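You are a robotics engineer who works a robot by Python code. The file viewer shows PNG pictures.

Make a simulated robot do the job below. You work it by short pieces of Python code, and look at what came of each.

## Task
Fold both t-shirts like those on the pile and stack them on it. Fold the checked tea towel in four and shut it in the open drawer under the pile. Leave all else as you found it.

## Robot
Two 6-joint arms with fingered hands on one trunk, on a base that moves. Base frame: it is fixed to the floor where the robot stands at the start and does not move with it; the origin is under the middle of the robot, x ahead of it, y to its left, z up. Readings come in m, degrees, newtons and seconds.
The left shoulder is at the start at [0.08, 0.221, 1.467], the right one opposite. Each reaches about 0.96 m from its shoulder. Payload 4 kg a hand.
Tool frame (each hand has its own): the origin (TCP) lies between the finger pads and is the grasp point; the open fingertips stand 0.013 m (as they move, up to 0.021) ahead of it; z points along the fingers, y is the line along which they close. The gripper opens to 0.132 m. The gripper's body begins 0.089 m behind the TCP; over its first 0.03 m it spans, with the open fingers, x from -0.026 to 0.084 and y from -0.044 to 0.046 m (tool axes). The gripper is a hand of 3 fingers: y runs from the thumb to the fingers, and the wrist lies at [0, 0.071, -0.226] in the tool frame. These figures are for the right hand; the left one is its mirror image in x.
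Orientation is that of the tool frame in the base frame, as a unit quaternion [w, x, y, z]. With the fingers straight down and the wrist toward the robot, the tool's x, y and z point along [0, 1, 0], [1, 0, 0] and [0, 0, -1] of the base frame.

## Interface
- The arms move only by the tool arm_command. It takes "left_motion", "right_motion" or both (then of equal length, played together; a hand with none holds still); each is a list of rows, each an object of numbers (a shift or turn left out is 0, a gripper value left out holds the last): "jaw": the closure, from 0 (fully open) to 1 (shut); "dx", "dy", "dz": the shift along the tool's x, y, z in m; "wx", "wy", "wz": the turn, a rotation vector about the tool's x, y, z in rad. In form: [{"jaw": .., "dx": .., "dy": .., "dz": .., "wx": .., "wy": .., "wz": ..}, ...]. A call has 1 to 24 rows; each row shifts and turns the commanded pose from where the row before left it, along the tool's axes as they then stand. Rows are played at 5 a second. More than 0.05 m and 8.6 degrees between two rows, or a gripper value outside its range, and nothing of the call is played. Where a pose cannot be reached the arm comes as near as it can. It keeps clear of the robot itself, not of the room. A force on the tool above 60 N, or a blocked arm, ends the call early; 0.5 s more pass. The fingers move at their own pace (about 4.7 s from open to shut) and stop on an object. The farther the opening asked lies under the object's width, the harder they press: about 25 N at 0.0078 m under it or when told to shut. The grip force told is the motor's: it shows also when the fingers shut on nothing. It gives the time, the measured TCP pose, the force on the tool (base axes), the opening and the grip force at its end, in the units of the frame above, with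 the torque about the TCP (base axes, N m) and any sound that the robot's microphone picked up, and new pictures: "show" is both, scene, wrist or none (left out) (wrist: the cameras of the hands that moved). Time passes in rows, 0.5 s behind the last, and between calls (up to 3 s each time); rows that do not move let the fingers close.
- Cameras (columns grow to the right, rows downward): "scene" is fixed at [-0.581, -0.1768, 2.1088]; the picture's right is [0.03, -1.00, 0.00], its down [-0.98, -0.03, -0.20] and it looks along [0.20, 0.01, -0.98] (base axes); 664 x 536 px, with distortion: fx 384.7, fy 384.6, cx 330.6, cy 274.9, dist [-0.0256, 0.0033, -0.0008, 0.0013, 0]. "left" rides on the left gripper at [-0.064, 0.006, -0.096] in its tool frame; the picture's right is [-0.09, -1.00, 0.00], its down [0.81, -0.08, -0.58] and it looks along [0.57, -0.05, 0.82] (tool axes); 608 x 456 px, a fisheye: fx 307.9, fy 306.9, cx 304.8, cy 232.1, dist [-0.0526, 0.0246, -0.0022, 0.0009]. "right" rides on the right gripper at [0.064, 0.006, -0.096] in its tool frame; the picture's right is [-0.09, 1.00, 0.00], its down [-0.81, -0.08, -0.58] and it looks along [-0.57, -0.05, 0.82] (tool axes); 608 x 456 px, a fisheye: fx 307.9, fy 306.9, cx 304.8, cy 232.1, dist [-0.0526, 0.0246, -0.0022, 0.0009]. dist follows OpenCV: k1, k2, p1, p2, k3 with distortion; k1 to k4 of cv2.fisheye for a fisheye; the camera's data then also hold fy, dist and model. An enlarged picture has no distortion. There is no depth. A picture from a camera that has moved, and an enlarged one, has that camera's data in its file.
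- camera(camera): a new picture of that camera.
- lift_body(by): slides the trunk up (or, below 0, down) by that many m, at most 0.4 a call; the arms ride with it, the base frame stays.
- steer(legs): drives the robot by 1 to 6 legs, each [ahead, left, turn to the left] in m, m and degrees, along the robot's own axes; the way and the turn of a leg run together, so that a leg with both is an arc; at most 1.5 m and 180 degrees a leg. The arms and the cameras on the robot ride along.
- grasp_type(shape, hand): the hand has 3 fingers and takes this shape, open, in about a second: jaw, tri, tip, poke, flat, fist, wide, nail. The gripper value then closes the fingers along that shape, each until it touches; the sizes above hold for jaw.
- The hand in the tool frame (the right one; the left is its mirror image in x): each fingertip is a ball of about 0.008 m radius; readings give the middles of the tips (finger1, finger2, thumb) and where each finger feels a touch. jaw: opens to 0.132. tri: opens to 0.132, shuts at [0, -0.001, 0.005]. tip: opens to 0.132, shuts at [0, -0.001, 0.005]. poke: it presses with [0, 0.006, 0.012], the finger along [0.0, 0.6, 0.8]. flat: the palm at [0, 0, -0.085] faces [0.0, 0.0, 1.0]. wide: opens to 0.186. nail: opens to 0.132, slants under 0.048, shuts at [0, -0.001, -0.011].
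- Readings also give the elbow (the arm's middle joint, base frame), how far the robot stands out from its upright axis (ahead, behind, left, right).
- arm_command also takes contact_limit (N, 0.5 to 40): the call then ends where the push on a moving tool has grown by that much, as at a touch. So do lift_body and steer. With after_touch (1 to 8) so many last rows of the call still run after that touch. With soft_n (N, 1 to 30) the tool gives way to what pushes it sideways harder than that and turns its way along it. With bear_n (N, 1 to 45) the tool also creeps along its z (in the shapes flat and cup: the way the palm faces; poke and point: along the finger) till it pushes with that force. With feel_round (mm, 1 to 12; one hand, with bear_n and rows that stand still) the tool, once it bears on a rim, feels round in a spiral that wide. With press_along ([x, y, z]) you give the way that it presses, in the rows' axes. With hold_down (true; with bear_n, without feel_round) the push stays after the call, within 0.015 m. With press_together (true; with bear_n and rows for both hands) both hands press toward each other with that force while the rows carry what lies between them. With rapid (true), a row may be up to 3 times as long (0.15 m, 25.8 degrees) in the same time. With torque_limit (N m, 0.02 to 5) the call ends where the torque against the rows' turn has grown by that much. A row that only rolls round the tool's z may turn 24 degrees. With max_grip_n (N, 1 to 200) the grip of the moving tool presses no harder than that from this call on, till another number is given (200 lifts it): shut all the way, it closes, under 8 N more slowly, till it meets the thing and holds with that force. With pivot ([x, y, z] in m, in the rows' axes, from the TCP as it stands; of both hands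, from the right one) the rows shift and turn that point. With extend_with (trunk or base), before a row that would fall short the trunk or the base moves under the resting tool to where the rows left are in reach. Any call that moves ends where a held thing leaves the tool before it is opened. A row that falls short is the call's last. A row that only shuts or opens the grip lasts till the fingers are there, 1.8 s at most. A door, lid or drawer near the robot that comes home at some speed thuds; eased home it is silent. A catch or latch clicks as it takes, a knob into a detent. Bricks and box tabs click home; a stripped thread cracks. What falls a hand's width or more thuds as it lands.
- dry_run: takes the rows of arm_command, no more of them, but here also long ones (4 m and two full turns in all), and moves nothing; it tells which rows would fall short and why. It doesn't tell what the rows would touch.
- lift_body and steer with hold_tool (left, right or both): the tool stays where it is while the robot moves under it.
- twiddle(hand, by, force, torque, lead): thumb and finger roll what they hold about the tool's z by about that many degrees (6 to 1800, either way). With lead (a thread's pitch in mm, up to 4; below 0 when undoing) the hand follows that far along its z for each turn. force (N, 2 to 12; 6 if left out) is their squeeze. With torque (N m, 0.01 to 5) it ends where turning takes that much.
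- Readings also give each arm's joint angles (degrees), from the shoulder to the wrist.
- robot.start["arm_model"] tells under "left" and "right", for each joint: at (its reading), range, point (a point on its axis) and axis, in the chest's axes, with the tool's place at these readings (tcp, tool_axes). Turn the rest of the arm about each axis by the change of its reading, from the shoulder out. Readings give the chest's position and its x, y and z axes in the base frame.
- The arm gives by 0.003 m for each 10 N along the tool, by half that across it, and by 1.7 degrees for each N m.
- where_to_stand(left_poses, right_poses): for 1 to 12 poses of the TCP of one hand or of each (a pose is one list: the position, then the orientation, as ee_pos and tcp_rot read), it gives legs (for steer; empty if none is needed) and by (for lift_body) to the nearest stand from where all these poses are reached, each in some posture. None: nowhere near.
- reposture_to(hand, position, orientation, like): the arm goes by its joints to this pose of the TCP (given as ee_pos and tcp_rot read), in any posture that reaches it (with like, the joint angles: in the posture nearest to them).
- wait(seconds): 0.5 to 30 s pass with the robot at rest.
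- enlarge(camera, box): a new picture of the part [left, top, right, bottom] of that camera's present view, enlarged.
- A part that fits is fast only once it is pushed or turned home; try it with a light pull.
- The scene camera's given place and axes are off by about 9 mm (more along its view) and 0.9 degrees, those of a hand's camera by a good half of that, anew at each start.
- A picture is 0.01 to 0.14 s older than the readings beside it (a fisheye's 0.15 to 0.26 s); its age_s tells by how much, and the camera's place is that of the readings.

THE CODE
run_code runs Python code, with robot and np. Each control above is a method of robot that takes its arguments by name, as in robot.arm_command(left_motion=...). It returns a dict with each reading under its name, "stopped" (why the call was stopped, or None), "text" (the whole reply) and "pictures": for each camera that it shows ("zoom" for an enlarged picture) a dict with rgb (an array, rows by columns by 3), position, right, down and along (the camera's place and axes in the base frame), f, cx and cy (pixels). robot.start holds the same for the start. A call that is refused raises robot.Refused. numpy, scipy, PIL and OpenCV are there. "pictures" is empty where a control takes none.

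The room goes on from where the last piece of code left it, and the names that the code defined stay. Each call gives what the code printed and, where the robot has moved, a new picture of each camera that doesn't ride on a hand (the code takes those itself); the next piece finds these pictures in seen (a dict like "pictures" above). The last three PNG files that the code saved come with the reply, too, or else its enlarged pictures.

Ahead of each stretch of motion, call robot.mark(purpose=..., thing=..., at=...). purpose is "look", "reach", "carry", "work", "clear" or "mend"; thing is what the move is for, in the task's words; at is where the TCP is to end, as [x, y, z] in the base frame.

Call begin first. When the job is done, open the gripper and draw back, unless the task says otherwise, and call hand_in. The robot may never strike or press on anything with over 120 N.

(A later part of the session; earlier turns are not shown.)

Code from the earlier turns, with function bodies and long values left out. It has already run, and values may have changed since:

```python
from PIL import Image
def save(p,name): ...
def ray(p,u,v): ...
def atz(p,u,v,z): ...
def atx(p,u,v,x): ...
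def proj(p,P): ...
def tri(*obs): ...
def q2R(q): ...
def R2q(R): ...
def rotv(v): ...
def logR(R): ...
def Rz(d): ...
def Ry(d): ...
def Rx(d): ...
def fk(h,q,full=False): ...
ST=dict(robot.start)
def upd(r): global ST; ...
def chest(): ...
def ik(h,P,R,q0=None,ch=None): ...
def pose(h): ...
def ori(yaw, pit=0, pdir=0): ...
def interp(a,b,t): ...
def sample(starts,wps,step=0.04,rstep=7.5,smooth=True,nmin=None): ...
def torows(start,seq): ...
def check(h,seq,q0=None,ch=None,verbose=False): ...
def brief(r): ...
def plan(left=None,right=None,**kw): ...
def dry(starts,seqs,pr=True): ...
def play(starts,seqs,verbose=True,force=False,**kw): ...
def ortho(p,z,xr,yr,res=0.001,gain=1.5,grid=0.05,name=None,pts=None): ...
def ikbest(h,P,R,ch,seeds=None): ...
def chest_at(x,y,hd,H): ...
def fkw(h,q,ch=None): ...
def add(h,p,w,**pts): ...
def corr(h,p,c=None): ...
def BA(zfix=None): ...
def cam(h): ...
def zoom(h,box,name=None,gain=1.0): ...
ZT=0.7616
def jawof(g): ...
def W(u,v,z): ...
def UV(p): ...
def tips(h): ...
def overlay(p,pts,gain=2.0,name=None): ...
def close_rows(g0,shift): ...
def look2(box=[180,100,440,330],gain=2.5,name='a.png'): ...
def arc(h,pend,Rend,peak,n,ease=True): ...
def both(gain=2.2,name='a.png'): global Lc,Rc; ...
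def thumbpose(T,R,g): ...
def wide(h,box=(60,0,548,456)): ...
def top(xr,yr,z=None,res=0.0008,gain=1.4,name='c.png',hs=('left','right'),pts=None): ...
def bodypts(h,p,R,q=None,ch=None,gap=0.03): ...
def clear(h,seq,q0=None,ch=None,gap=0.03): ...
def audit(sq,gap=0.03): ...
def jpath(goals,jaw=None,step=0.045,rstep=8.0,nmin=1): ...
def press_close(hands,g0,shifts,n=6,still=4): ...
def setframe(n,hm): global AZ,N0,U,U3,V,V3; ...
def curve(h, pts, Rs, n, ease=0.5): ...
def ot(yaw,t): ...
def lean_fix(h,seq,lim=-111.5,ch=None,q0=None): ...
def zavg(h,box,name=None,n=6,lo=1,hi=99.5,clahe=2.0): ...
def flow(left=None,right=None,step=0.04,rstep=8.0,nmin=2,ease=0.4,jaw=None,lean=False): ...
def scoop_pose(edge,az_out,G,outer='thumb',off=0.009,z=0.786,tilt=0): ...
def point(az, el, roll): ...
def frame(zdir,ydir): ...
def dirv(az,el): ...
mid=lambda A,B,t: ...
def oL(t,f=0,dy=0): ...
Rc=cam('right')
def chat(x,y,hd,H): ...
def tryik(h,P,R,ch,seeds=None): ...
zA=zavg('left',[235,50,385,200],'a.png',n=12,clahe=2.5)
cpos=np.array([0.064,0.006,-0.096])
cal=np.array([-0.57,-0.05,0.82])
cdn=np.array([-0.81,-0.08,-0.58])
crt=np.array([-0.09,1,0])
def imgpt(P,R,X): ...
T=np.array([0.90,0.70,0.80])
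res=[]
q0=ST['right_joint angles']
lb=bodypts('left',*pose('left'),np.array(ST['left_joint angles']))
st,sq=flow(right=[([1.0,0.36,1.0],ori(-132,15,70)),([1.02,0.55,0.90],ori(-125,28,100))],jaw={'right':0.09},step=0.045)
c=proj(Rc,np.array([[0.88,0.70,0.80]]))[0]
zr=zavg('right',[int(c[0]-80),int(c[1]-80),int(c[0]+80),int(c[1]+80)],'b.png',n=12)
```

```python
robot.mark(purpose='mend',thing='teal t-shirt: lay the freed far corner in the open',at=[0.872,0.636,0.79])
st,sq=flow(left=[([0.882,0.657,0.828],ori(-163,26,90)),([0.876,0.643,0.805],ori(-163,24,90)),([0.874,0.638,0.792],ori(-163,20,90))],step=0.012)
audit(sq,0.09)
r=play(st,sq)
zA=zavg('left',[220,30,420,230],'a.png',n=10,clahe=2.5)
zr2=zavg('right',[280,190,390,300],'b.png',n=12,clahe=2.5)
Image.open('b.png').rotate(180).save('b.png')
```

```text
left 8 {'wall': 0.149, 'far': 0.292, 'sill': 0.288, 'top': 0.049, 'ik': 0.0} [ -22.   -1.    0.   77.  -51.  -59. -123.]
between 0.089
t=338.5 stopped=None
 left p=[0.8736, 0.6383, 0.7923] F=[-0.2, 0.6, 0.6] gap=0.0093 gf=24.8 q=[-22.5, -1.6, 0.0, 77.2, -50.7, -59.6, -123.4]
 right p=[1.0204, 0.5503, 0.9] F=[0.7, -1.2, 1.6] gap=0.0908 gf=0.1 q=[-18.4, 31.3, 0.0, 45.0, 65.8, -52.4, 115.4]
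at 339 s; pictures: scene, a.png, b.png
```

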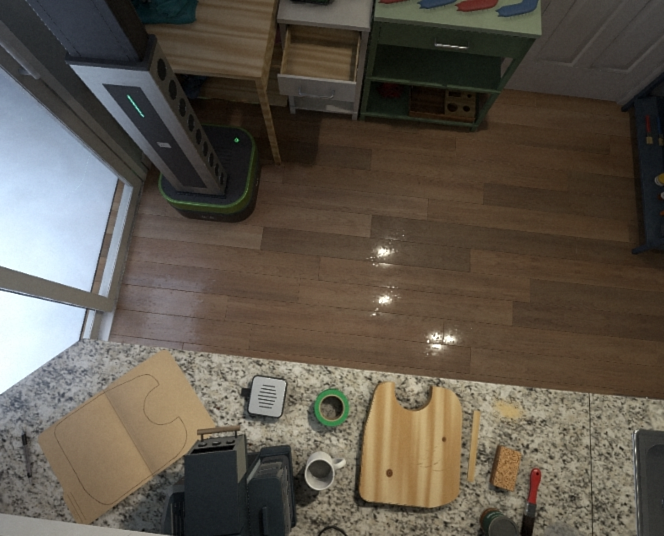

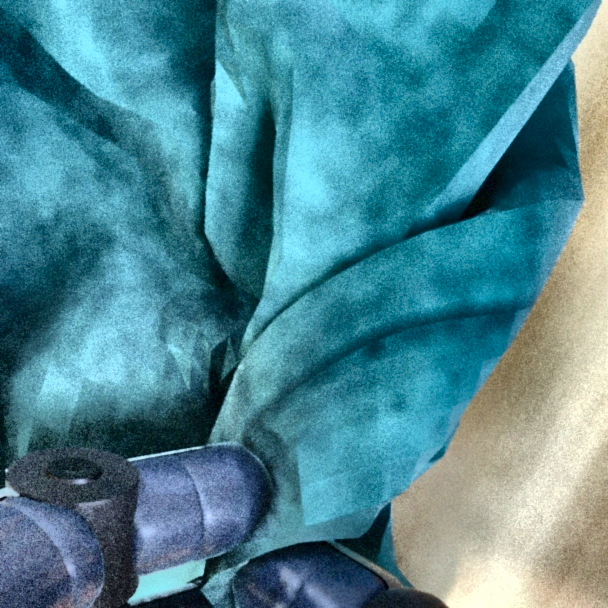

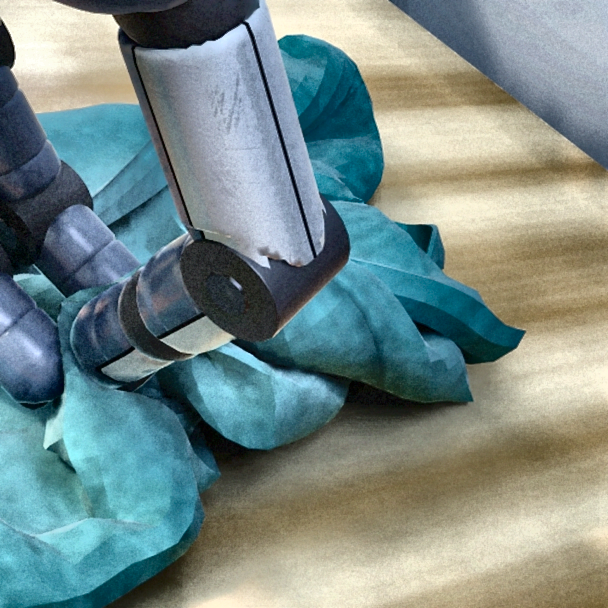

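```python
r=upd(robot.arm_command(left_motion=[dict(jaw=float(jawof(0.032)))]));brief(r)
robot.mark(purpose='mend',thing='teal t-shirt: draw the far hem corner out flat',at=[0.89,0.71,0.785])
st,sq=flow(left=[([0.878,0.642,0.83],ori(-160,12,90)),([0.89,0.70,0.85],ori(-145,0,90))],jaw={'left':0.04},step=0.03)
audit(sq,0.09)
r=play(st,sq)
zA=zavg('left',[190,30,420,260],'a.png',n=10,clahe=2.5)
zr2=zavg('right',[280,190,390,300],'b.png',n=12,clahe=2.5)
Image.open('b.png').rotate(180).save('b.png')
p=cam('left');im=ortho(p,ZT+0.012,(0.72,0.98),(0.56,0.82),res=0.0004,gain=2.5,name='c.png',grid=0.02)
```

```text
t=340.4 stopped=None
 left p=[0.8745, 0.6378, 0.7924] F=[-0.5, 0.6, 0.8] gap=0.0325 gf=0.0 q=[-22.5, -1.5, 0.0, 77.1, -50.8, -59.6, -123.3]
 right p=[1.0204, 0.5503, 0.9] F=[0.7, -1.5, 1.3] gap=0.0908 gf=0.1 q=[-18.4, 31.3, 0.0, 45.0, 65.8, -52.4, 115.4]
left 5 {'wall': 0.107, 'far': 0.297, 'sill': 0.284, 'top': 0.073, 'ik': 0.0} [  -2.   -6.    0.   95.  -29.  -60. -131.]
between 0.102
t=341.9 stopped=None
 left p=[0.8891, 0.7008, 0.8499] F=[-0.6, -0.4, 0.4] gap=0.04 gf=0.0 q=[-2.2, -6.1, 0.0, 95.4, -29.0, -60.2, -130.9]
 right p=[1.0204, 0.551, 0.9002] F=[0.8, -1.4, 1.1] gap=0.0908 gf=0.1 q=[-18.4, 31.3, 0.0, 45.0, 65.8, -52.4, 115.4]
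at 342 s; pictures: scene, a.png, b.png, c.png
```

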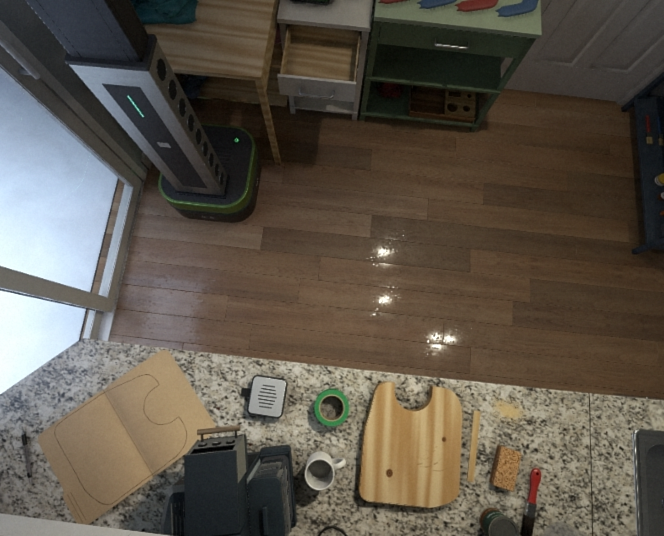

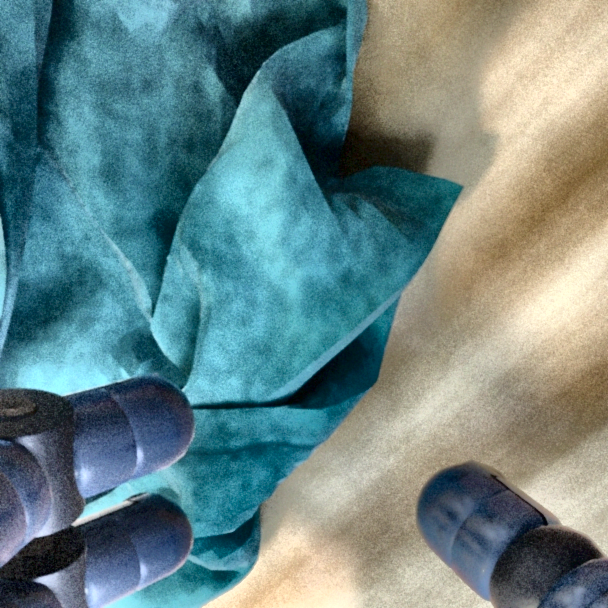

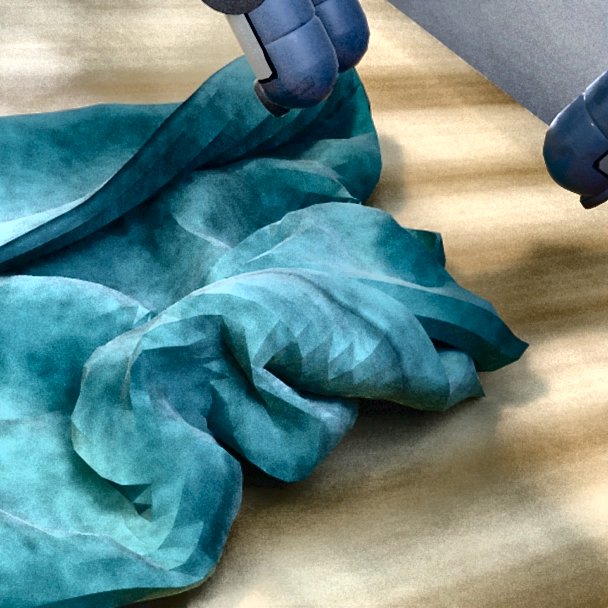

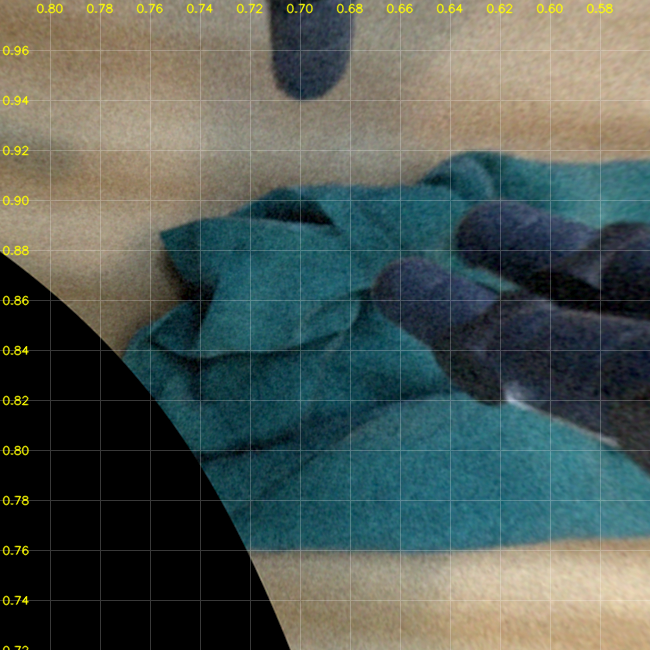

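```python
f=lambda u,v:(607-u,607-v)
for k,a,b in [('corner',(377,383),(484,397)),('oldpinch',(462,186),(528,346)),('seam end',(322,443),(445,410)),('seam mid',(322,443),(400,345)),('edge',(340,405),(440,350))]:
    print(k,tri((zA,*a),(zr2,*f(*b))))
for b in[(484,397),(445,410),(357,398),(400,345),(330,280)]:
    print(b,[(atz(zr2,*f(*b),z).round(3).tolist(),proj(zA,atz(zr2,*f(*b),z)[None])[0].round().tolist()) for z in(0.765,0.78,0.795,0.81)])
```

```text
corner (array([0.9059, 0.7128, 0.7823]), [0.0033, 0.0033])
oldpinch (array([0.8873, 0.7563, 0.7728]), [0.0006, 0.0006])
seam end (array([0.9076, 0.6933, 0.7865]), [0.0064, 0.0064])
seam mid (array([0.8994, 0.6928, 0.7953]), [0.0, 0.0])
edge (array([0.8986, 0.7038, 0.7917]), [0.0021, 0.0021])
(484, 397) [([0.892, 0.739, 0.765], [414.0, 254.0]), ([0.906, 0.719, 0.78], [404.0, 365.0]), ([0.92, 0.698, 0.795], [393.0, 473.0]), ([0.934, 0.678, 0.81], [383.0, 578.0])]
(445, 410) [([0.892, 0.725, 0.765], [379.0, 296.0]), ([0.906, 0.706, 0.78], [372.0, 400.0]), ([0.92, 0.687, 0.795], [364.0, 502.0]), ([0.934, 0.668, 0.81], [357.0, 601.0])]
(357, 398) [([0.881, 0.707, 0.765], [304.0, 320.0]), ([0.896, 0.689, 0.78], [303.0, 420.0]), ([0.911, 0.671, 0.795], [302.0, 518.0]), ([0.925, 0.654, 0.81], [300.0, 615.0])]
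(400, 345) [([0.868, 0.732, 0.765], [329.0, 206.0]), ([0.883, 0.713, 0.78], [326.0, 325.0]), ([0.899, 0.693, 0.795], [322.0, 441.0]), ([0.915, 0.674, 0.81], [319.0, 553.0])]
(330, 280) [([0.838, 0.734, 0.765], [240.0, 110.0]), ([0.856, 0.714, 0.78], [244.0, 247.0]), ([0.874, 0.694, 0.795], [249.0, 378.0]), ([0.892, 0.675, 0.81], [253.0, 503.0])]
at 342 s; pictures: none, as the robot has not moved
```

```python
st,sq=flow(left=[([0.905,0.712,0.82],ori(-122)),([0.9035,0.711,0.782],ori(-120))],jaw={'left':0.028},step=0.025)
audit(sq,0.09)
r=play(st,sq)
z1=zavg('left',[225,100,405,280],'a.png',n=8)
zr2=zavg('right',[270,190,380,300],'b.png',n=8,clahe=2.5)
Image.open('b.png').rotate(180).save('b.png')
print(tips('left'))
```

```text
left 5 {'wall': 0.099, 'far': 0.299, 'sill': 0.262, 'top': 0.053, 'ik': 0.0} [ -3.   3.   0.  74. -41. -65. -99.]
between 0.14
t=343.5 stopped=None
 left p=[0.9041, 0.7107, 0.7823] F=[-0.7, 0.1, 1.4] gap=0.0298 gf=0.1 q=[-3.2, 2.1, 0.0, 75.0, -40.6, -65.1, -99.2]
 right p=[1.0205, 0.5508, 0.9] F=[0.8, -1.2, 1.6] gap=0.0908 gf=0.0 q=[-18.4, 31.2, 0.0, 45.1, 65.7, -52.4, 115.5]
[[0.8825 0.6974 0.7773]
 [0.9031 0.6857 0.7779]
 [0.9149 0.7308 0.7781]]
at 344 s; pictures: scene, a.png, b.png
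```

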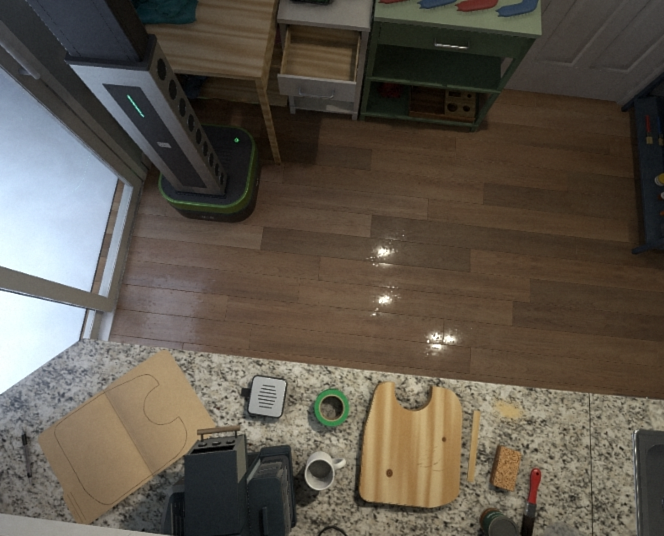

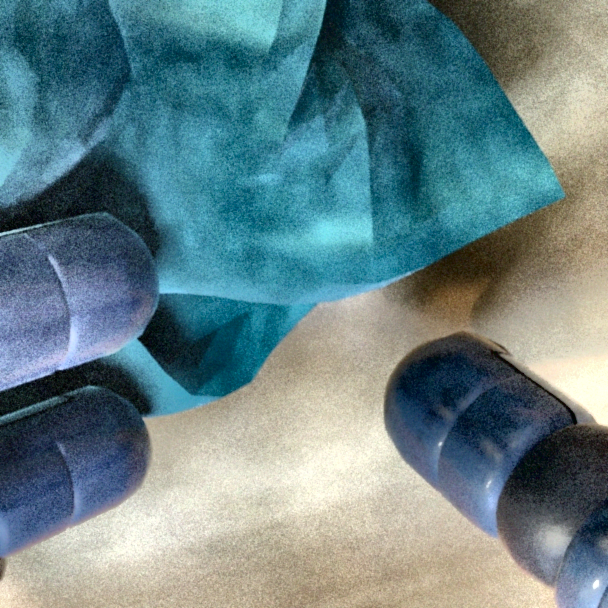

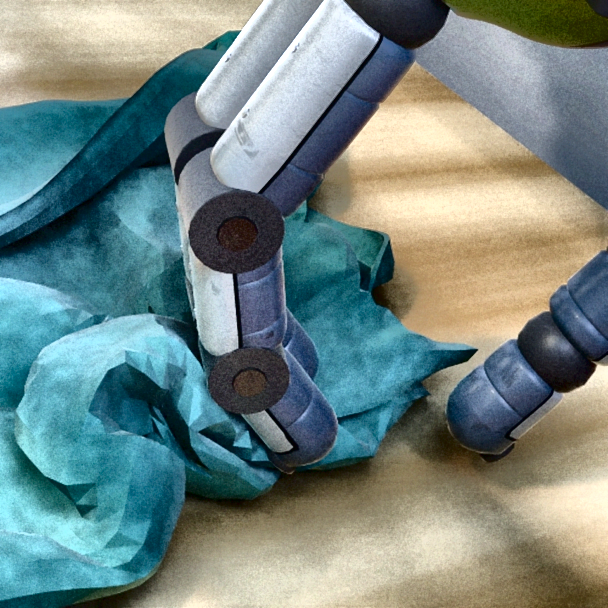

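```python
r=upd(robot.arm_command(left_motion=[dict(wx=-0.02)]*3+[{}]*3,bear_n=7.5,pivot=[0,0.023,0.005]));brief(r);print(tips('left'))
r=press_close(['left'],0.0295,{'left':0.012},n=7.5,still=1)
print(ST['left_fingertips'])
p0,R0=pose('left')
st,sq=flow(left=[(p0+[0.004,0.006,0.022],R0),([0.912,0.725,0.82],ori(-120))],step=0.02)
r=play(st,sq)
z1=zavg('left',[160,20,460,320],'a.png',n=8)
zr2=zavg('right',[260,190,390,320],'b.png',n=8,clahe=2.5)
Image.open('b.png').rotate(180).save('b.png')
```

```text
t=345.1 stopped=None
 left p=[0.904, 0.711, 0.7783] F=[-0.7, 0.6, 7.1] gap=0.0285 gf=0.1 q=[-1.3, 3.2, 0.0, 73.6, -36.7, -64.6, -102.4]
 right p=[1.0203, 0.5507, 0.9002] F=[1.0, -1.0, 1.3] gap=0.0908 gf=0.0 q=[-18.4, 31.3, 0.0, 44.9, 65.8, -52.4, 115.4]
[[0.8822 0.6976 0.7747]
 [0.9031 0.6862 0.7745]
 [0.9147 0.7308 0.7728]]
t=347.5 stopped=None
 left p=[0.8986, 0.7, 0.7783] F=[0.4, -0.6, 7.8] gap=0.0 gf=25.2 q=[-3.0, 2.5, 0.0, 74.3, -37.0, -65.6, -100.9]
 right p=[1.0202, 0.5503, 0.9004] F=[0.7, -1.5, 1.5] gap=0.0908 gf=0.2 q=[-18.4, 31.4, 0.0, 44.8, 65.8, -52.4, 115.3]
[[-0.0123, 0.005, 0.0036], [0.0121, 0.0031, 0.0066], [-0.0004, -0.0048, 0.0052]]
t=348.9 stopped=None
 left p=[0.9104, 0.7257, 0.8165] F=[-0.2, -0.1, 0.3] gap=0.0 gf=16.5 q=[-1.0, 1.6, 0.0, 81.6, -38.8, -68.9, -105.0]
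 right p=[1.0206, 0.5508, 0.9] F=[0.9, -1.1, 1.5] gap=0.0908 gf=0.0 q=[-18.4, 31.3, 0.0, 45.1, 65.7, -52.4, 115.5]
at 349 s; pictures: scene, a.png, b.png
```

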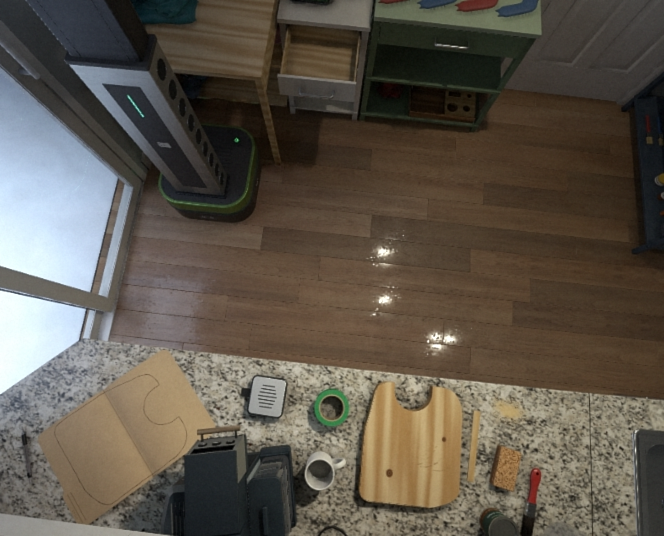

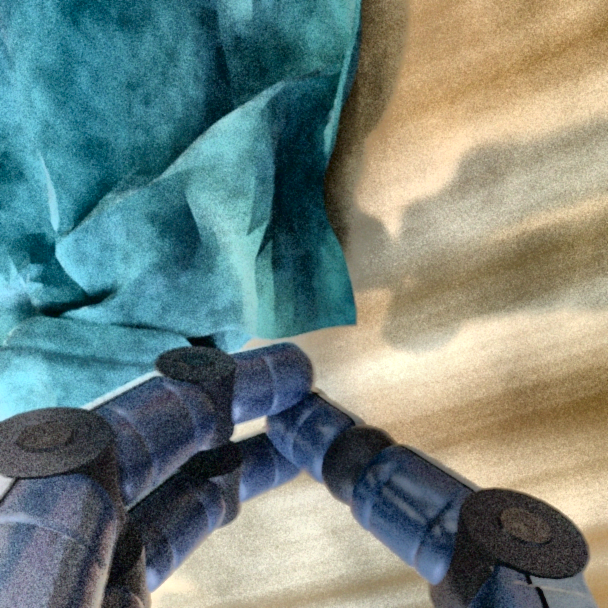

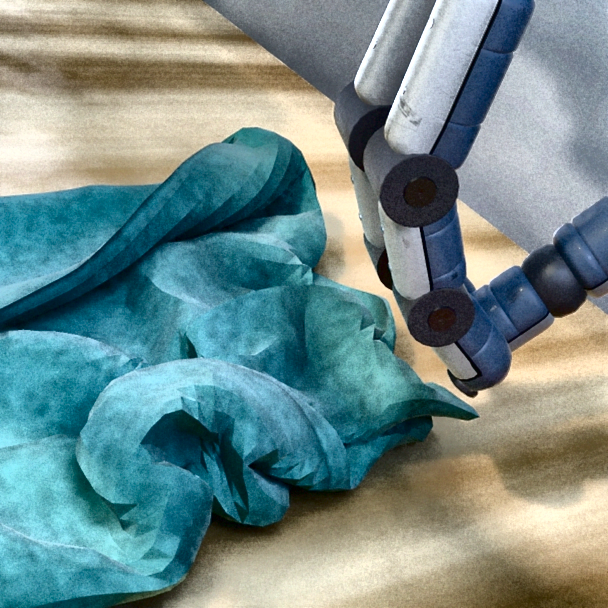

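```python
st,sq=flow(left=[([0.895,0.705,0.828],ori(-150))],jaw={'left':0.036},step=0.025)
r=play(st,sq)
zA=zavg('left',[215,60,405,250],'a.png',n=12,clahe=2.5)
zr2=zavg('right',[285,205,375,295],'b.png',n=16,clahe=2.5)
Image.open('b.png').rotate(180).save('b.png')
p=cam('left');im=ortho(p,ZT+0.012,(0.80,0.96),(0.62,0.80),res=0.0003,gain=2.5,name='c.png',grid=0.02)
```

```text
t=350.9 stopped=None
 left p=[0.8954, 0.7051, 0.8284] F=[-0.3, 0.1, 0.3] gap=0.0372 gf=0.1 q=[-0.6, -5.3, 0.0, 91.0, -26.8, -53.8, -135.9]
 right p=[1.0204, 0.5508, 0.9002] F=[0.8, -0.9, 1.7] gap=0.0908 gf=0.1 q=[-18.4, 31.3, 0.0, 45.0, 65.8, -52.4, 115.4]
at 351 s; pictures: scene, a.png, b.png, c.png
```

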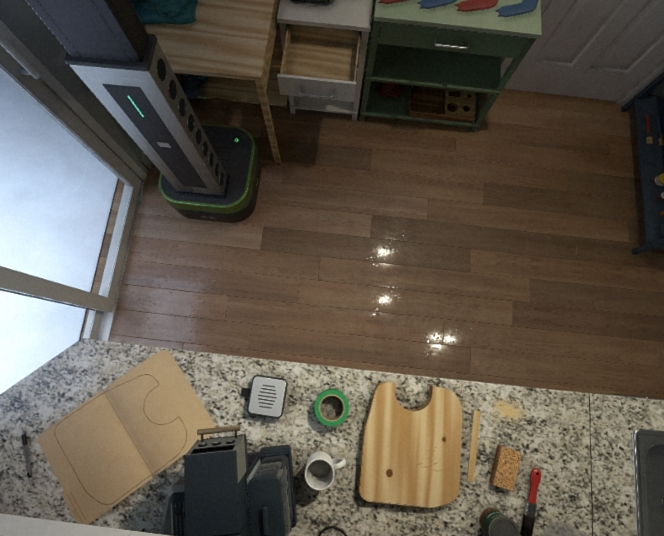

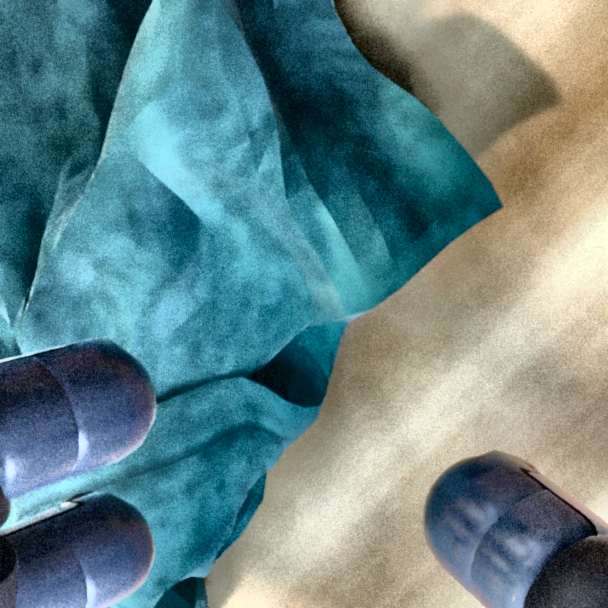

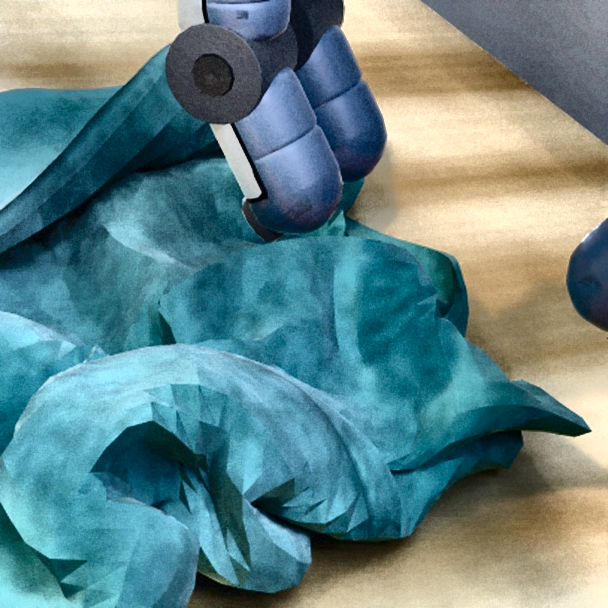

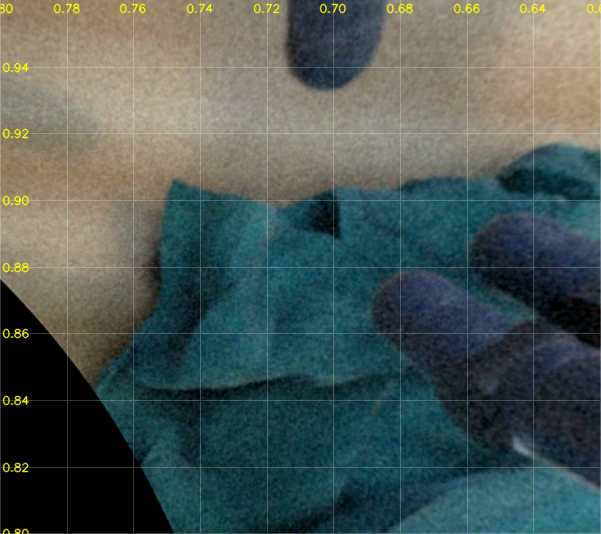

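```python
st,sq=flow(left=[([0.895,0.686,0.808],ori(-158)),([0.894,0.685,0.786],ori(-160))],jaw={'left':0.031},step=0.02)
r=play(st,sq)
z1=zavg('left',[225,100,405,280],'a.png',n=8)
zr2=zavg('right',[270,190,380,300],'b.png',n=8,clahe=2.5)
Image.open('b.png').rotate(180).save('b.png')
print(tips('left'))
```

```text
t=352.2 stopped=None
 left p=[0.8935, 0.6843, 0.7862] F=[-0.3, 0.1, 1.0] gap=0.0304 gf=0.1 q=[-2.2, -4.6, 0.0, 83.0, -23.9, -43.7, -141.6]
 right p=[1.0203, 0.5508, 0.9002] F=[0.7, -1.1, 1.5] gap=0.0908 gf=0.0 q=[-18.4, 31.3, 0.0, 45.0, 65.8, -52.4, 115.4]
[[0.8675 0.6875 0.7815]
 [0.8756 0.6656 0.7812]
 [0.9164 0.6932 0.7827]]
at 352 s; pictures: scene, a.png, b.png
```

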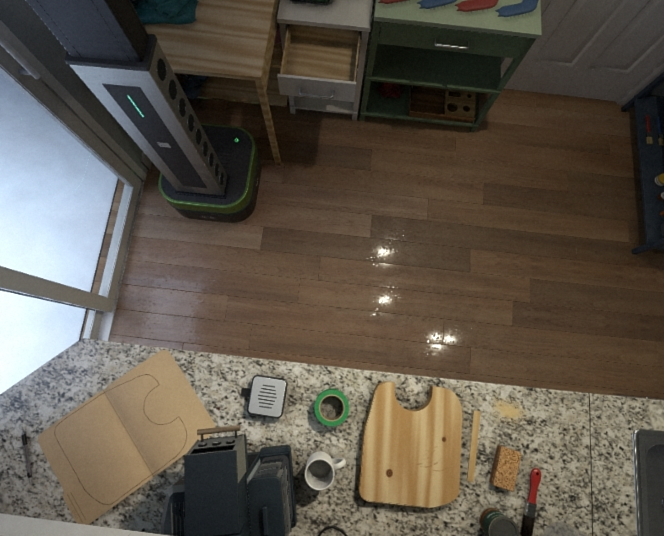

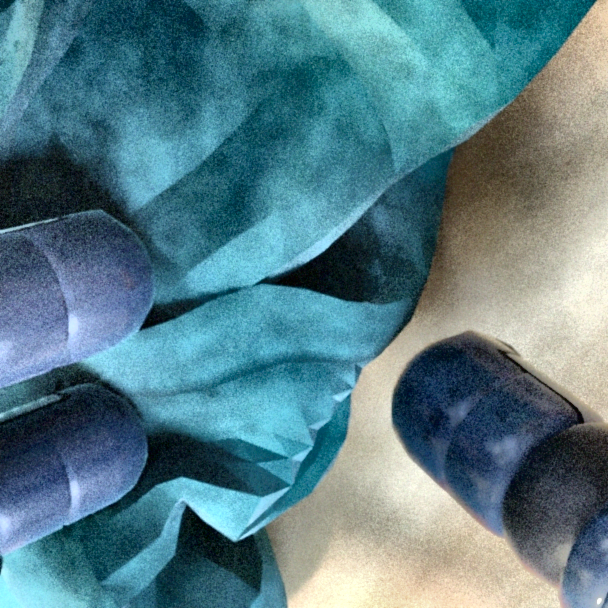

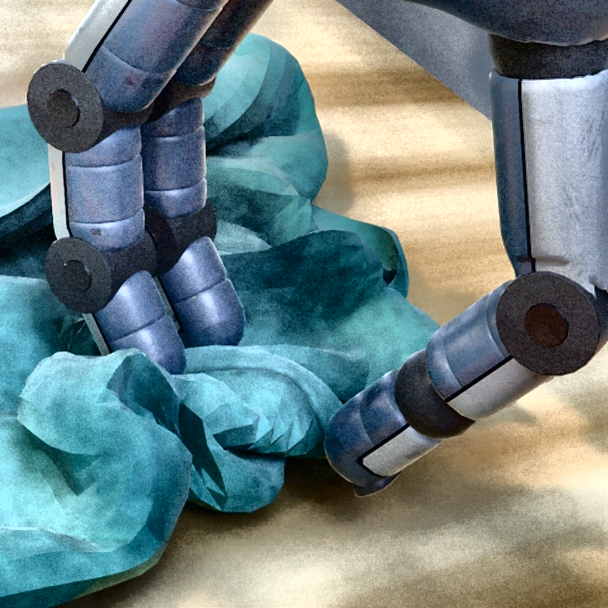

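```python
r=upd(robot.arm_command(left_motion=[dict(wx=-0.07,dz=0.0012)]*2,pivot=[0,0.024,0.005]));print(tips('left'))
r=upd(robot.arm_command(left_motion=close_rows(0.030,0.005)));brief(r);print(ST['left_fingertips'])
p0,R0=pose('left')
st,sq=flow(left=[(p0+[0.004,0.008,0.022],R0),([0.905,0.715,0.825],ori(-150))],step=0.02)
r=play(st,sq)
z1=zavg('left',[160,20,460,320],'a.png',n=8)
zr2=zavg('right',[260,190,390,320],'b.png',n=8,clahe=2.5)
Image.open('b.png').rotate(180).save('b.png')
```

```text
[[0.868  0.688  0.7783]
 [0.8754 0.6651 0.7789]
 [0.9171 0.6935 0.7733]]
t=355.4 stopped=None
 left p=[0.89, 0.6832, 0.7809] F=[0.4, 0.0, 1.2] gap=0.0099 gf=25.3 q=[-0.1, -0.9, 0.0, 79.4, -16.1, -49.7, -148.5]
 right p=[1.0205, 0.5508, 0.9001] F=[1.1, -0.8, 0.7] gap=0.0908 gf=0.0 q=[-18.4, 31.3, 0.0, 45.0, 65.8, -52.4, 115.4]
[[-0.012, 0.0075, 0.0024], [0.0112, 0.0082, 0.003], [-0.0008, -0.0046, -0.0013]]
t=356.9 stopped=None
 left p=[0.9043, 0.7144, 0.8246] F=[-0.6, -0.3, 0.2] gap=0.0099 gf=24.8 q=[0.9, -3.8, 0.0, 88.8, -26.1, -52.9, -137.5]
 right p=[1.0205, 0.5508, 0.9001] F=[1.1, -1.0, 0.4] gap=0.0908 gf=0.1 q=[-18.4, 31.3, 0.0, 45.0, 65.8, -52.4, 115.4]
at 357 s; pictures: scene, a.png, b.png
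```

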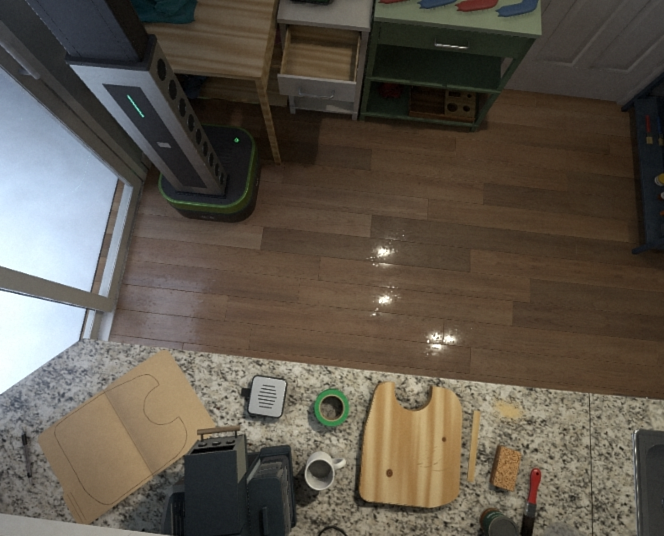

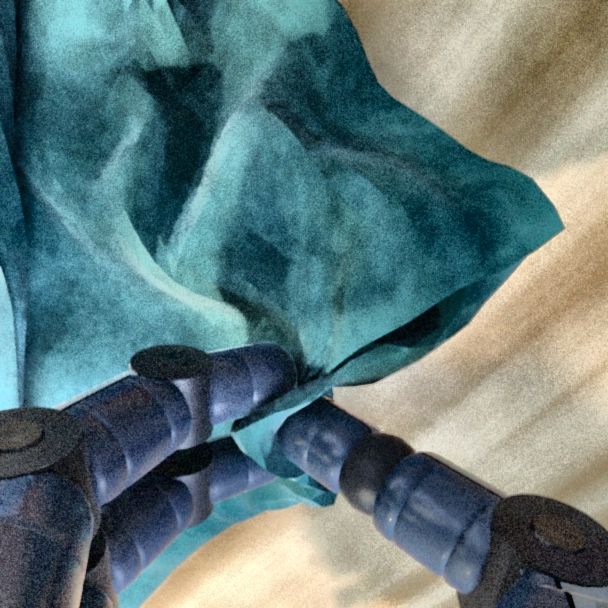

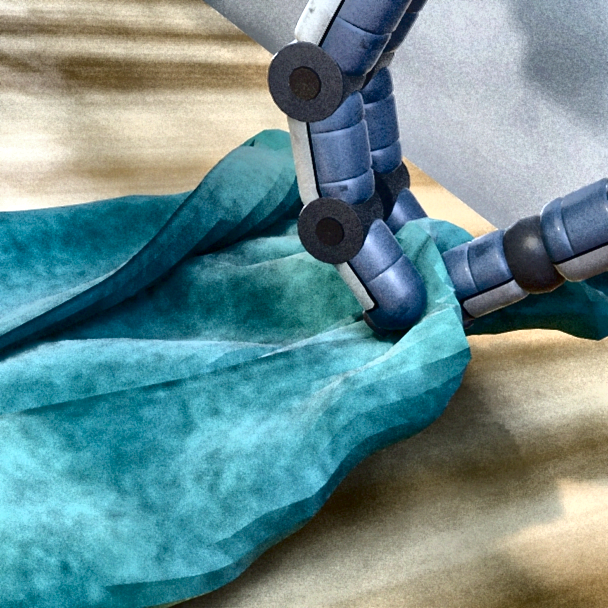

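```python
st,sq=flow(left=[([0.922,0.732,0.83],ori(-150,5,45)),([0.94,0.740,0.815],ori(-150,10,45))],step=0.012)
audit(sq,0.09)
r=play(st,sq)
both()
zr2=zavg('right',[230,170,410,350],'b.png',n=8,clahe=2.5)
Image.open('b.png').rotate(180).save('b.png')
zs=zoom('scene',[110,0,230,60],'c.png',gain=2.0)
```

```text
left 5 {'wall': 0.073, 'far': 0.255, 'sill': 0.258, 'top': 0.074, 'ik': 0.0} [   1.   -1.    0.   82.  -40.  -44. -128.]
between 0.148
t=358.3 stopped=None
 left p=[0.9411, 0.7403, 0.8155] F=[-0.7, -0.1, 0.2] gap=0.0099 gf=24.6 q=[1.1, -1.7, 0.0, 82.3, -39.3, -43.5, -128.2]
 right p=[1.0207, 0.5508, 0.9] F=[0.8, -1.0, 0.7] gap=0.0908 gf=0.0 q=[-18.4, 31.3, 0.0, 45.0, 65.7, -52.4, 115.4]
at 358 s; pictures: scene, a.png, b.png, c.png
```

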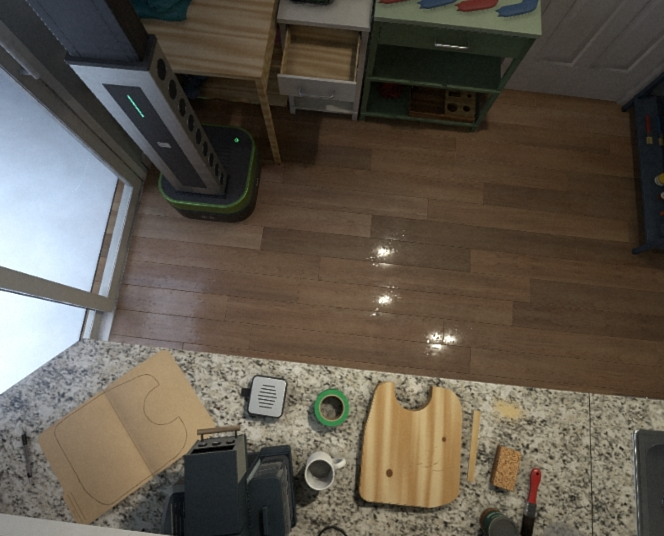

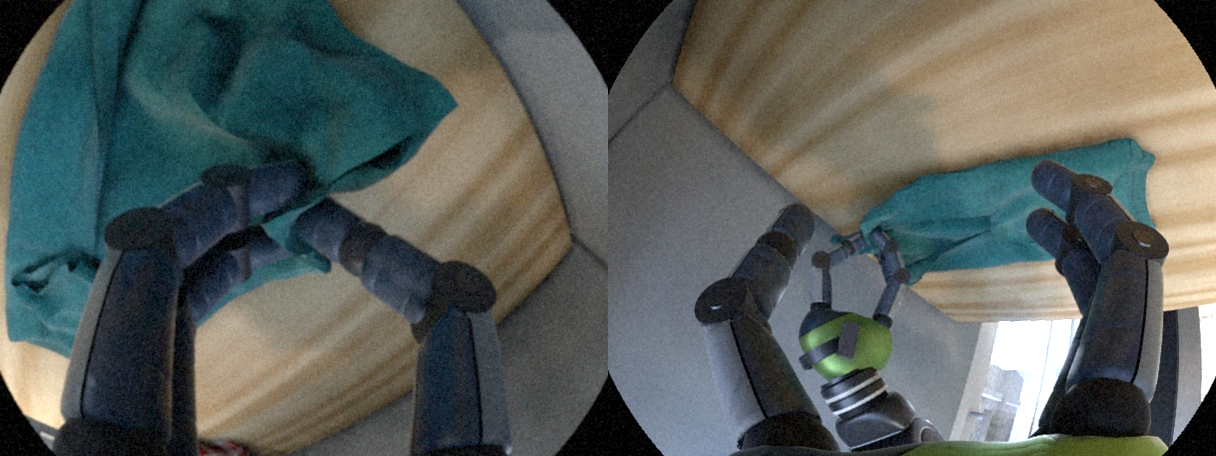

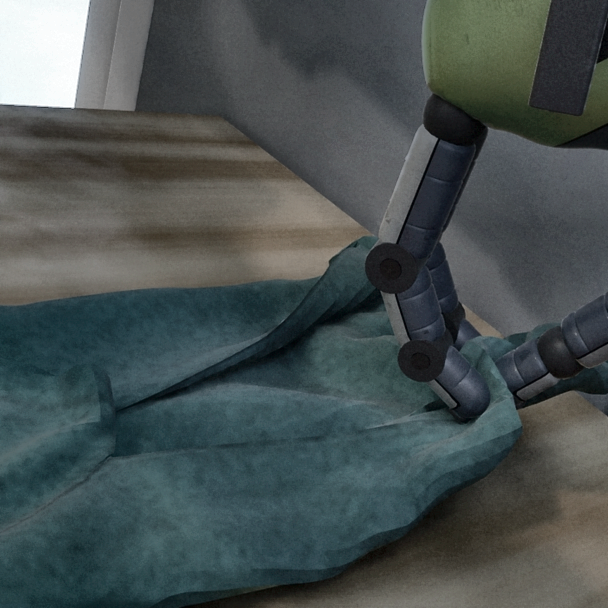

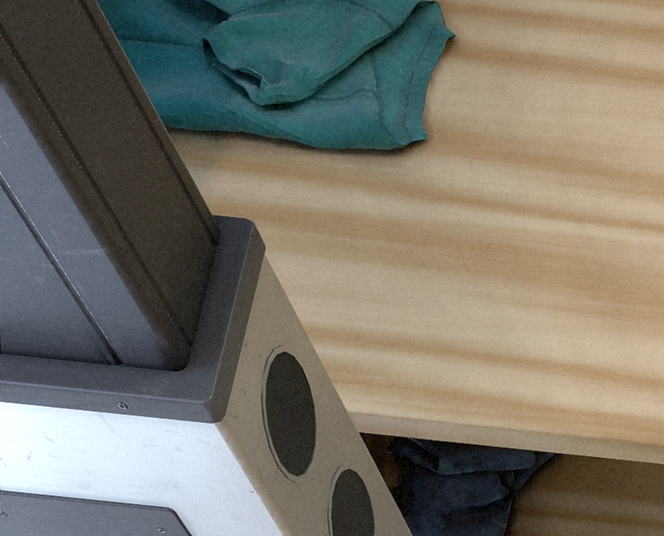

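```python
st,sq=flow(left=[([0.94,0.737,0.79],ori(-150,4,45))],step=0.012)
sq['left']+= [[sq['left'][-1][0],sq['left'][-1][1],jawof(0.034)]]
r=play(st,sq)
st,sq=flow(left=[([0.944,0.738,0.835],ori(-145,0,45)),([0.885,0.745,0.935],ori(-100,0,0))],jaw={'left':0.09},step=0.035)
audit(sq,0.09)
r=play(st,sq)
r=upd(robot.wait(seconds=0.5))
both()
top((0.72,1.04),(0.40,0.88),z=ZT+0.008,res=0.0008,gain=2.5,name='c.png')
zA=zavg('left',[130,10,450,330],'b.png',n=10,clahe=2.5)
```

```text
t=359.9 stopped=None
 left p=[0.9396, 0.7371, 0.7896] F=[-0.1, -0.3, 0.4] gap=0.0341 gf=0.1 q=[2.9, 1.5, 0.0, 76.1, -32.8, -43.1, -131.9]
 right p=[1.0205, 0.5508, 0.9] F=[1.0, -0.6, 1.0] gap=0.0908 gf=0.0 q=[-18.4, 31.2, 0.0, 45.0, 65.7, -52.4, 115.5]
left 9 {'wall': 0.06, 'far': 0.248, 'sill': 0.23, 'top': 0.077, 'ik': 0.0} [   1.    0.    0.  103.  -40.  -96. -104.]
between 0.142
t=362.4 stopped=None
 left p=[0.8846, 0.7451, 0.9352] F=[-0.4, -0.1, 0.0] gap=0.0905 gf=0.1 q=[0.6, -0.1, 0.0, 103.2, -40.1, -95.7, -103.8]
 right p=[1.0204, 0.5508, 0.9001] F=[0.5, -0.7, 0.9] gap=0.0908 gf=0.0 q=[-18.4, 31.3, 0.0, 45.0, 65.8, -52.4, 115.4]
at 363 s; pictures: scene, a.png, c.png, b.png
```

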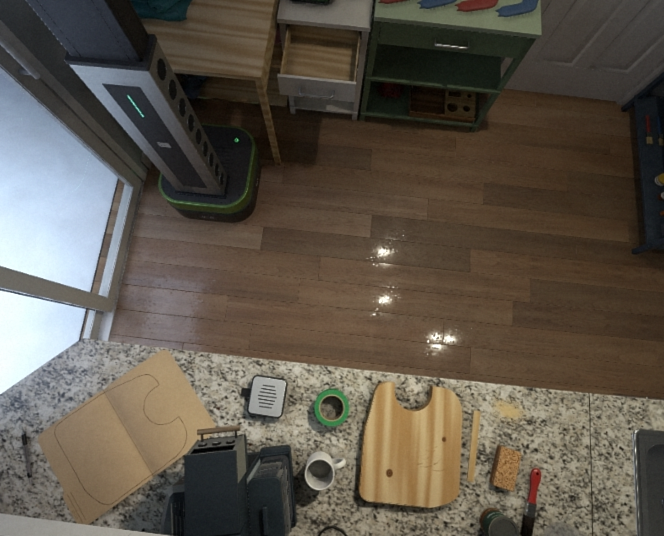

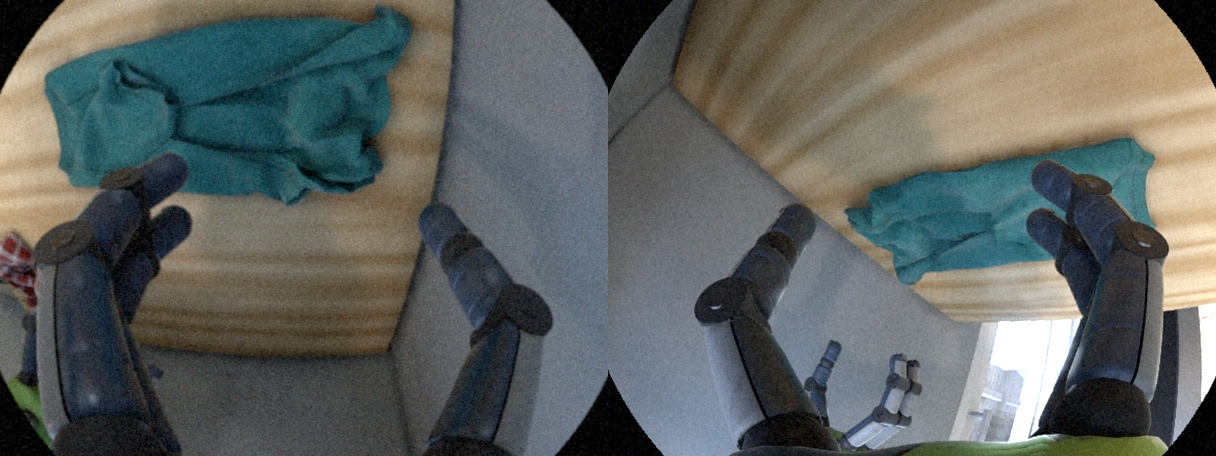

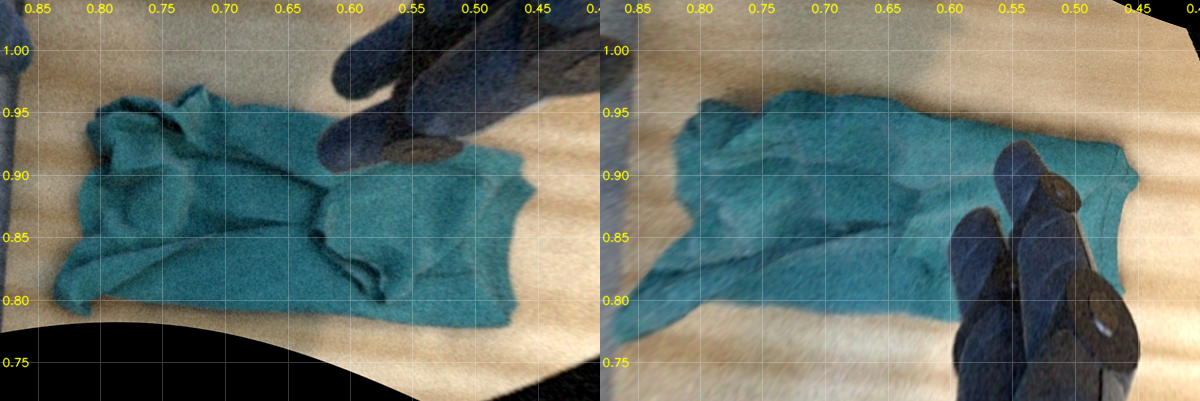

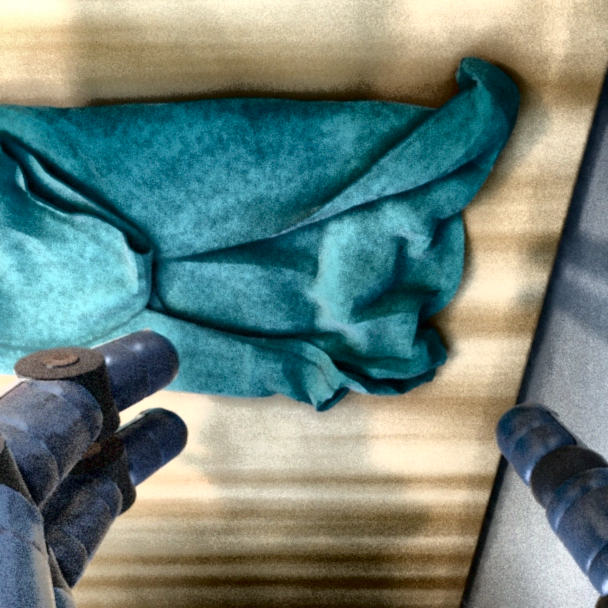

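```python
def posepair(ch,PL,RL,PR,RR,qL=[-20,0,0,85,-35,-90,-85],qR=[-15,10,0,75,30,-70,120],gap=0.03):
    ql,el=ik('left',PL,RL,qL,ch);qr,er=ik('right',PR,RR,qR,ch)
    A=bodypts('left',PL,RL,ql,ch,gap);B=bodypts('right',PR,RR,qr,ch,gap)
    d=min(np.linalg.norm(a-b)-r-s for a,r in A for b,s in B)
    return ql.round().astype(int).tolist(),round(el,3),qr.round().astype(int).tolist(),round(er,3),round(d,3)
def strip(A,N):
    U_=dirv(A,0);V_=dirv(A-90,0)
    return lambda u,v,z:np.r_[np.array(N)+u*U_[:2]+v*V_[:2],z]
for b,A,N in [((0.40,0.50,15,1.45),77,(0.775,0.35)),((0.40,0.50,25,1.45),77,(0.775,0.35)),((0.38,0.50,25,1.45),70,(0.76,0.36))]:
    ch=chat(*b);w=strip(A,N);print(b,A)
    y0=A-180
    print(' corners',posepair(ch,w(0.37,-0.115,0.78),ori(y0),w(0.37,0.115,0.78),ori(y0)))
    for u,z,t in[(0.355,0.777,0),(0.20,0.90,4),(0.04,0.80,12)]:
        for tl,tr in[(0,0),(25,0),(30,-8)]:
            RL=ori(0,tl,A-90)@ori(y0,t,A)@np.linalg.inv(ori(0)) if False else Rz(A-90)@Ry(-tl)@Rz(90-A)@ori(y0,t,A)
            RR=Rz(A-90)@Ry(-tr)@Rz(90-A)@ori(y0,t,A)
            print(' ',u,tl,tr,posepair(ch,w(u,-0.052,z),RL,w(u,0.052,z),RR))
```

```text
(0.4, 0.5, 15, 1.45) 77
 corners ([-68, 44, 0, 17, -29, -89, -42], 0.0, [22, -22, 0, 104, 40, -80, 90], 0.0, np.float64(-0.1))
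  0.355 0 0 ([-68, 46, 0, 12, -29, -87, -41], 0.001, [22, -22, 0, 104, 40, -80, 90], 0.0, np.float64(-0.1))
  0.355 25 0 ([-75, 23, 0, 49, -42, -92, -27], 0.0, [22, -22, 0, 104, 40, -80, 90], 0.0, np.float64(-0.046))
  0.355 30 -8 ([-77, 21, 0, 50, -45, -91, -23], 0.0, [22, -17, 0, 100, 41, -87, 95], 0.0, np.float64(-0.036))
  0.2 0 0 ([-69, 33, 0, 56, -36, -115, -58], 0.011, [25, -24, 0, 125, 44, -96, 100], 0.0, np.float64(-0.1))
  0.2 25 0 ([-76, 20, 0, 74, -48, -111, -43], 0.0, [25, -24, 0, 125, 44, -96, 100], 0.0, np.float64(-0.074))
  0.2 30 -8 ([-78, 19, 0, 75, -50, -110, -39], 0.0, [26, -19, 0, 121, 46, -103, 106], 0.0, np.float64(-0.071))
  0.04 0 0 ([-71, 47, 0, 12, -35, -96, -39], 0.015, [33, -22, 0, 105, 52, -89, 81], 0.0, np.float64(-0.1))
  0.04 25 0 ([-78, 34, 0, 33, -46, -100, -22], 0.0, [33, -22, 0, 105, 52, -89, 81], 0.0, np.float64(-0.045))
  0.04 30 -8 ([-79, 32, 0, 35, -48, -100, -18], 0.0, [32, -18, 0, 101, 51, -94, 88], 0.0, np.float64(-0.044))
(0.4, 0.5, 25, 1.45) 77
 corners ([-75, 47, 0, 12, -31, -84, -43], 0.013, [40, -26, 0, 107, 40, -84, 83], 0.0, np.float64(-0.1))
  0.355 0 0 ([-75, 47, 0, 12, -31, -83, -43], 0.015, [40, -26, 0, 106, 40, -84, 82], 0.0, np.float64(-0.1))
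  0.355 25 0 ([-81, 29, 0, 40, -44, -87, -28], 0.0, [40, -26, 0, 106, 40, -84, 82], 0.0, np.float64(-0.045))
  0.355 30 -8 ([-83, 26, 0, 42, -47, -86, -23], 0.0, [40, -21, 0, 103, 40, -91, 89], 0.0, np.float64(-0.035))
  0.2 0 0 ([-76, 38, 0, 48, -36, -112, -58], 0.0, [44, -28, 0, 127, 45, -101, 92], 0.0, np.float64(-0.1))
  0.2 25 0 ([-82, 24, 0, 68, -48, -107, -44], 0.0, [44, -28, 0, 127, 45, -101, 92], 0.0, np.float64(-0.07))
  0.2 30 -8 ([-84, 22, 0, 70, -50, -105, -40], 0.0, [43, -23, 0, 124, 46, -107, 100], 0.0, np.float64(-0.068))
  0.04 0 0 ([-78, 48, 0, 12, -37, -92, -41], 0.028, [53, -25, 0, 106, 50, -96, 74], 0.0, np.float64(-0.1))
  0.04 25 0 ([-84, 44, 0, 12, -47, -90, -17], 0.002, [53, -25, 0, 106, 50, -96, 74], 0.0, np.float64(-0.039))
  0.04 30 -8 ([-85, 43, 0, 12, -49, -90, -12], 0.0, [51, -21, 0, 103, 50, -100, 82], 0.0, np.float64(-0.069))
(0.38, 0.5, 25, 1.45) 70
 corners ([-74, 47, 0, 12, -34, -81, -48], 0.007, [37, -27, 0, 107, 41, -78, 90], 0.0, np.float64(-0.1))
  0.355 0 0 ([-74, 46, 0, 12, -34, -81, -48], 0.008, [37, -27, 0, 107, 41, -77, 90], 0.0, np.float64(-0.1))
  0.355 25 0 ([-80, 24, 0, 49, -46, -83, -36], 0.0, [37, -27, 0, 107, 41, -77, 90], 0.0, np.float64(-0.042))
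  0.355 30 -8 ([-81, 21, 0, 51, -49, -82, -31], 0.0, [38, -22, 0, 104, 41, -85, 95], 0.0, np.float64(-0.033))
  0.2 0 0 ([-76, 35, 0, 54, -39, -110, -66], 0.0, [41, -29, 0, 128, 44, -94, 99], 0.0, np.float64(-0.1))
  0.2 25 0 ([-81, 20, 0, 74, -49, -102, -51], 0.0, [41, -29, 0, 128, 44, -94, 99], 0.0, np.float64(-0.071))
  0.2 30 -8 ([-82, 18, 0, 76, -51, -100, -47], 0.0, [42, -24, 0, 125, 45, -101, 105], 0.0, np.float64(-0.069))
  0.04 0 0 ([-78, 47, 0, 12, -41, -89, -45], 0.019, [50, -27, 0, 108, 52, -88, 80], 0.0, np.float64(-0.1))
  0.04 25 0 ([-83, 32, 0, 35, -51, -93, -30], 0.0, [50, -27, 0, 108, 52, -88, 80], 0.0, np.float64(-0.043))
  0.04 30 -8 ([-84, 30, 0, 38, -54, -92, -26], 0.0, [49, -23, 0, 105, 51, -93, 87], 0.0, np.float64(-0.044))
at 363 s; pictures: none, as the robot has not moved
```

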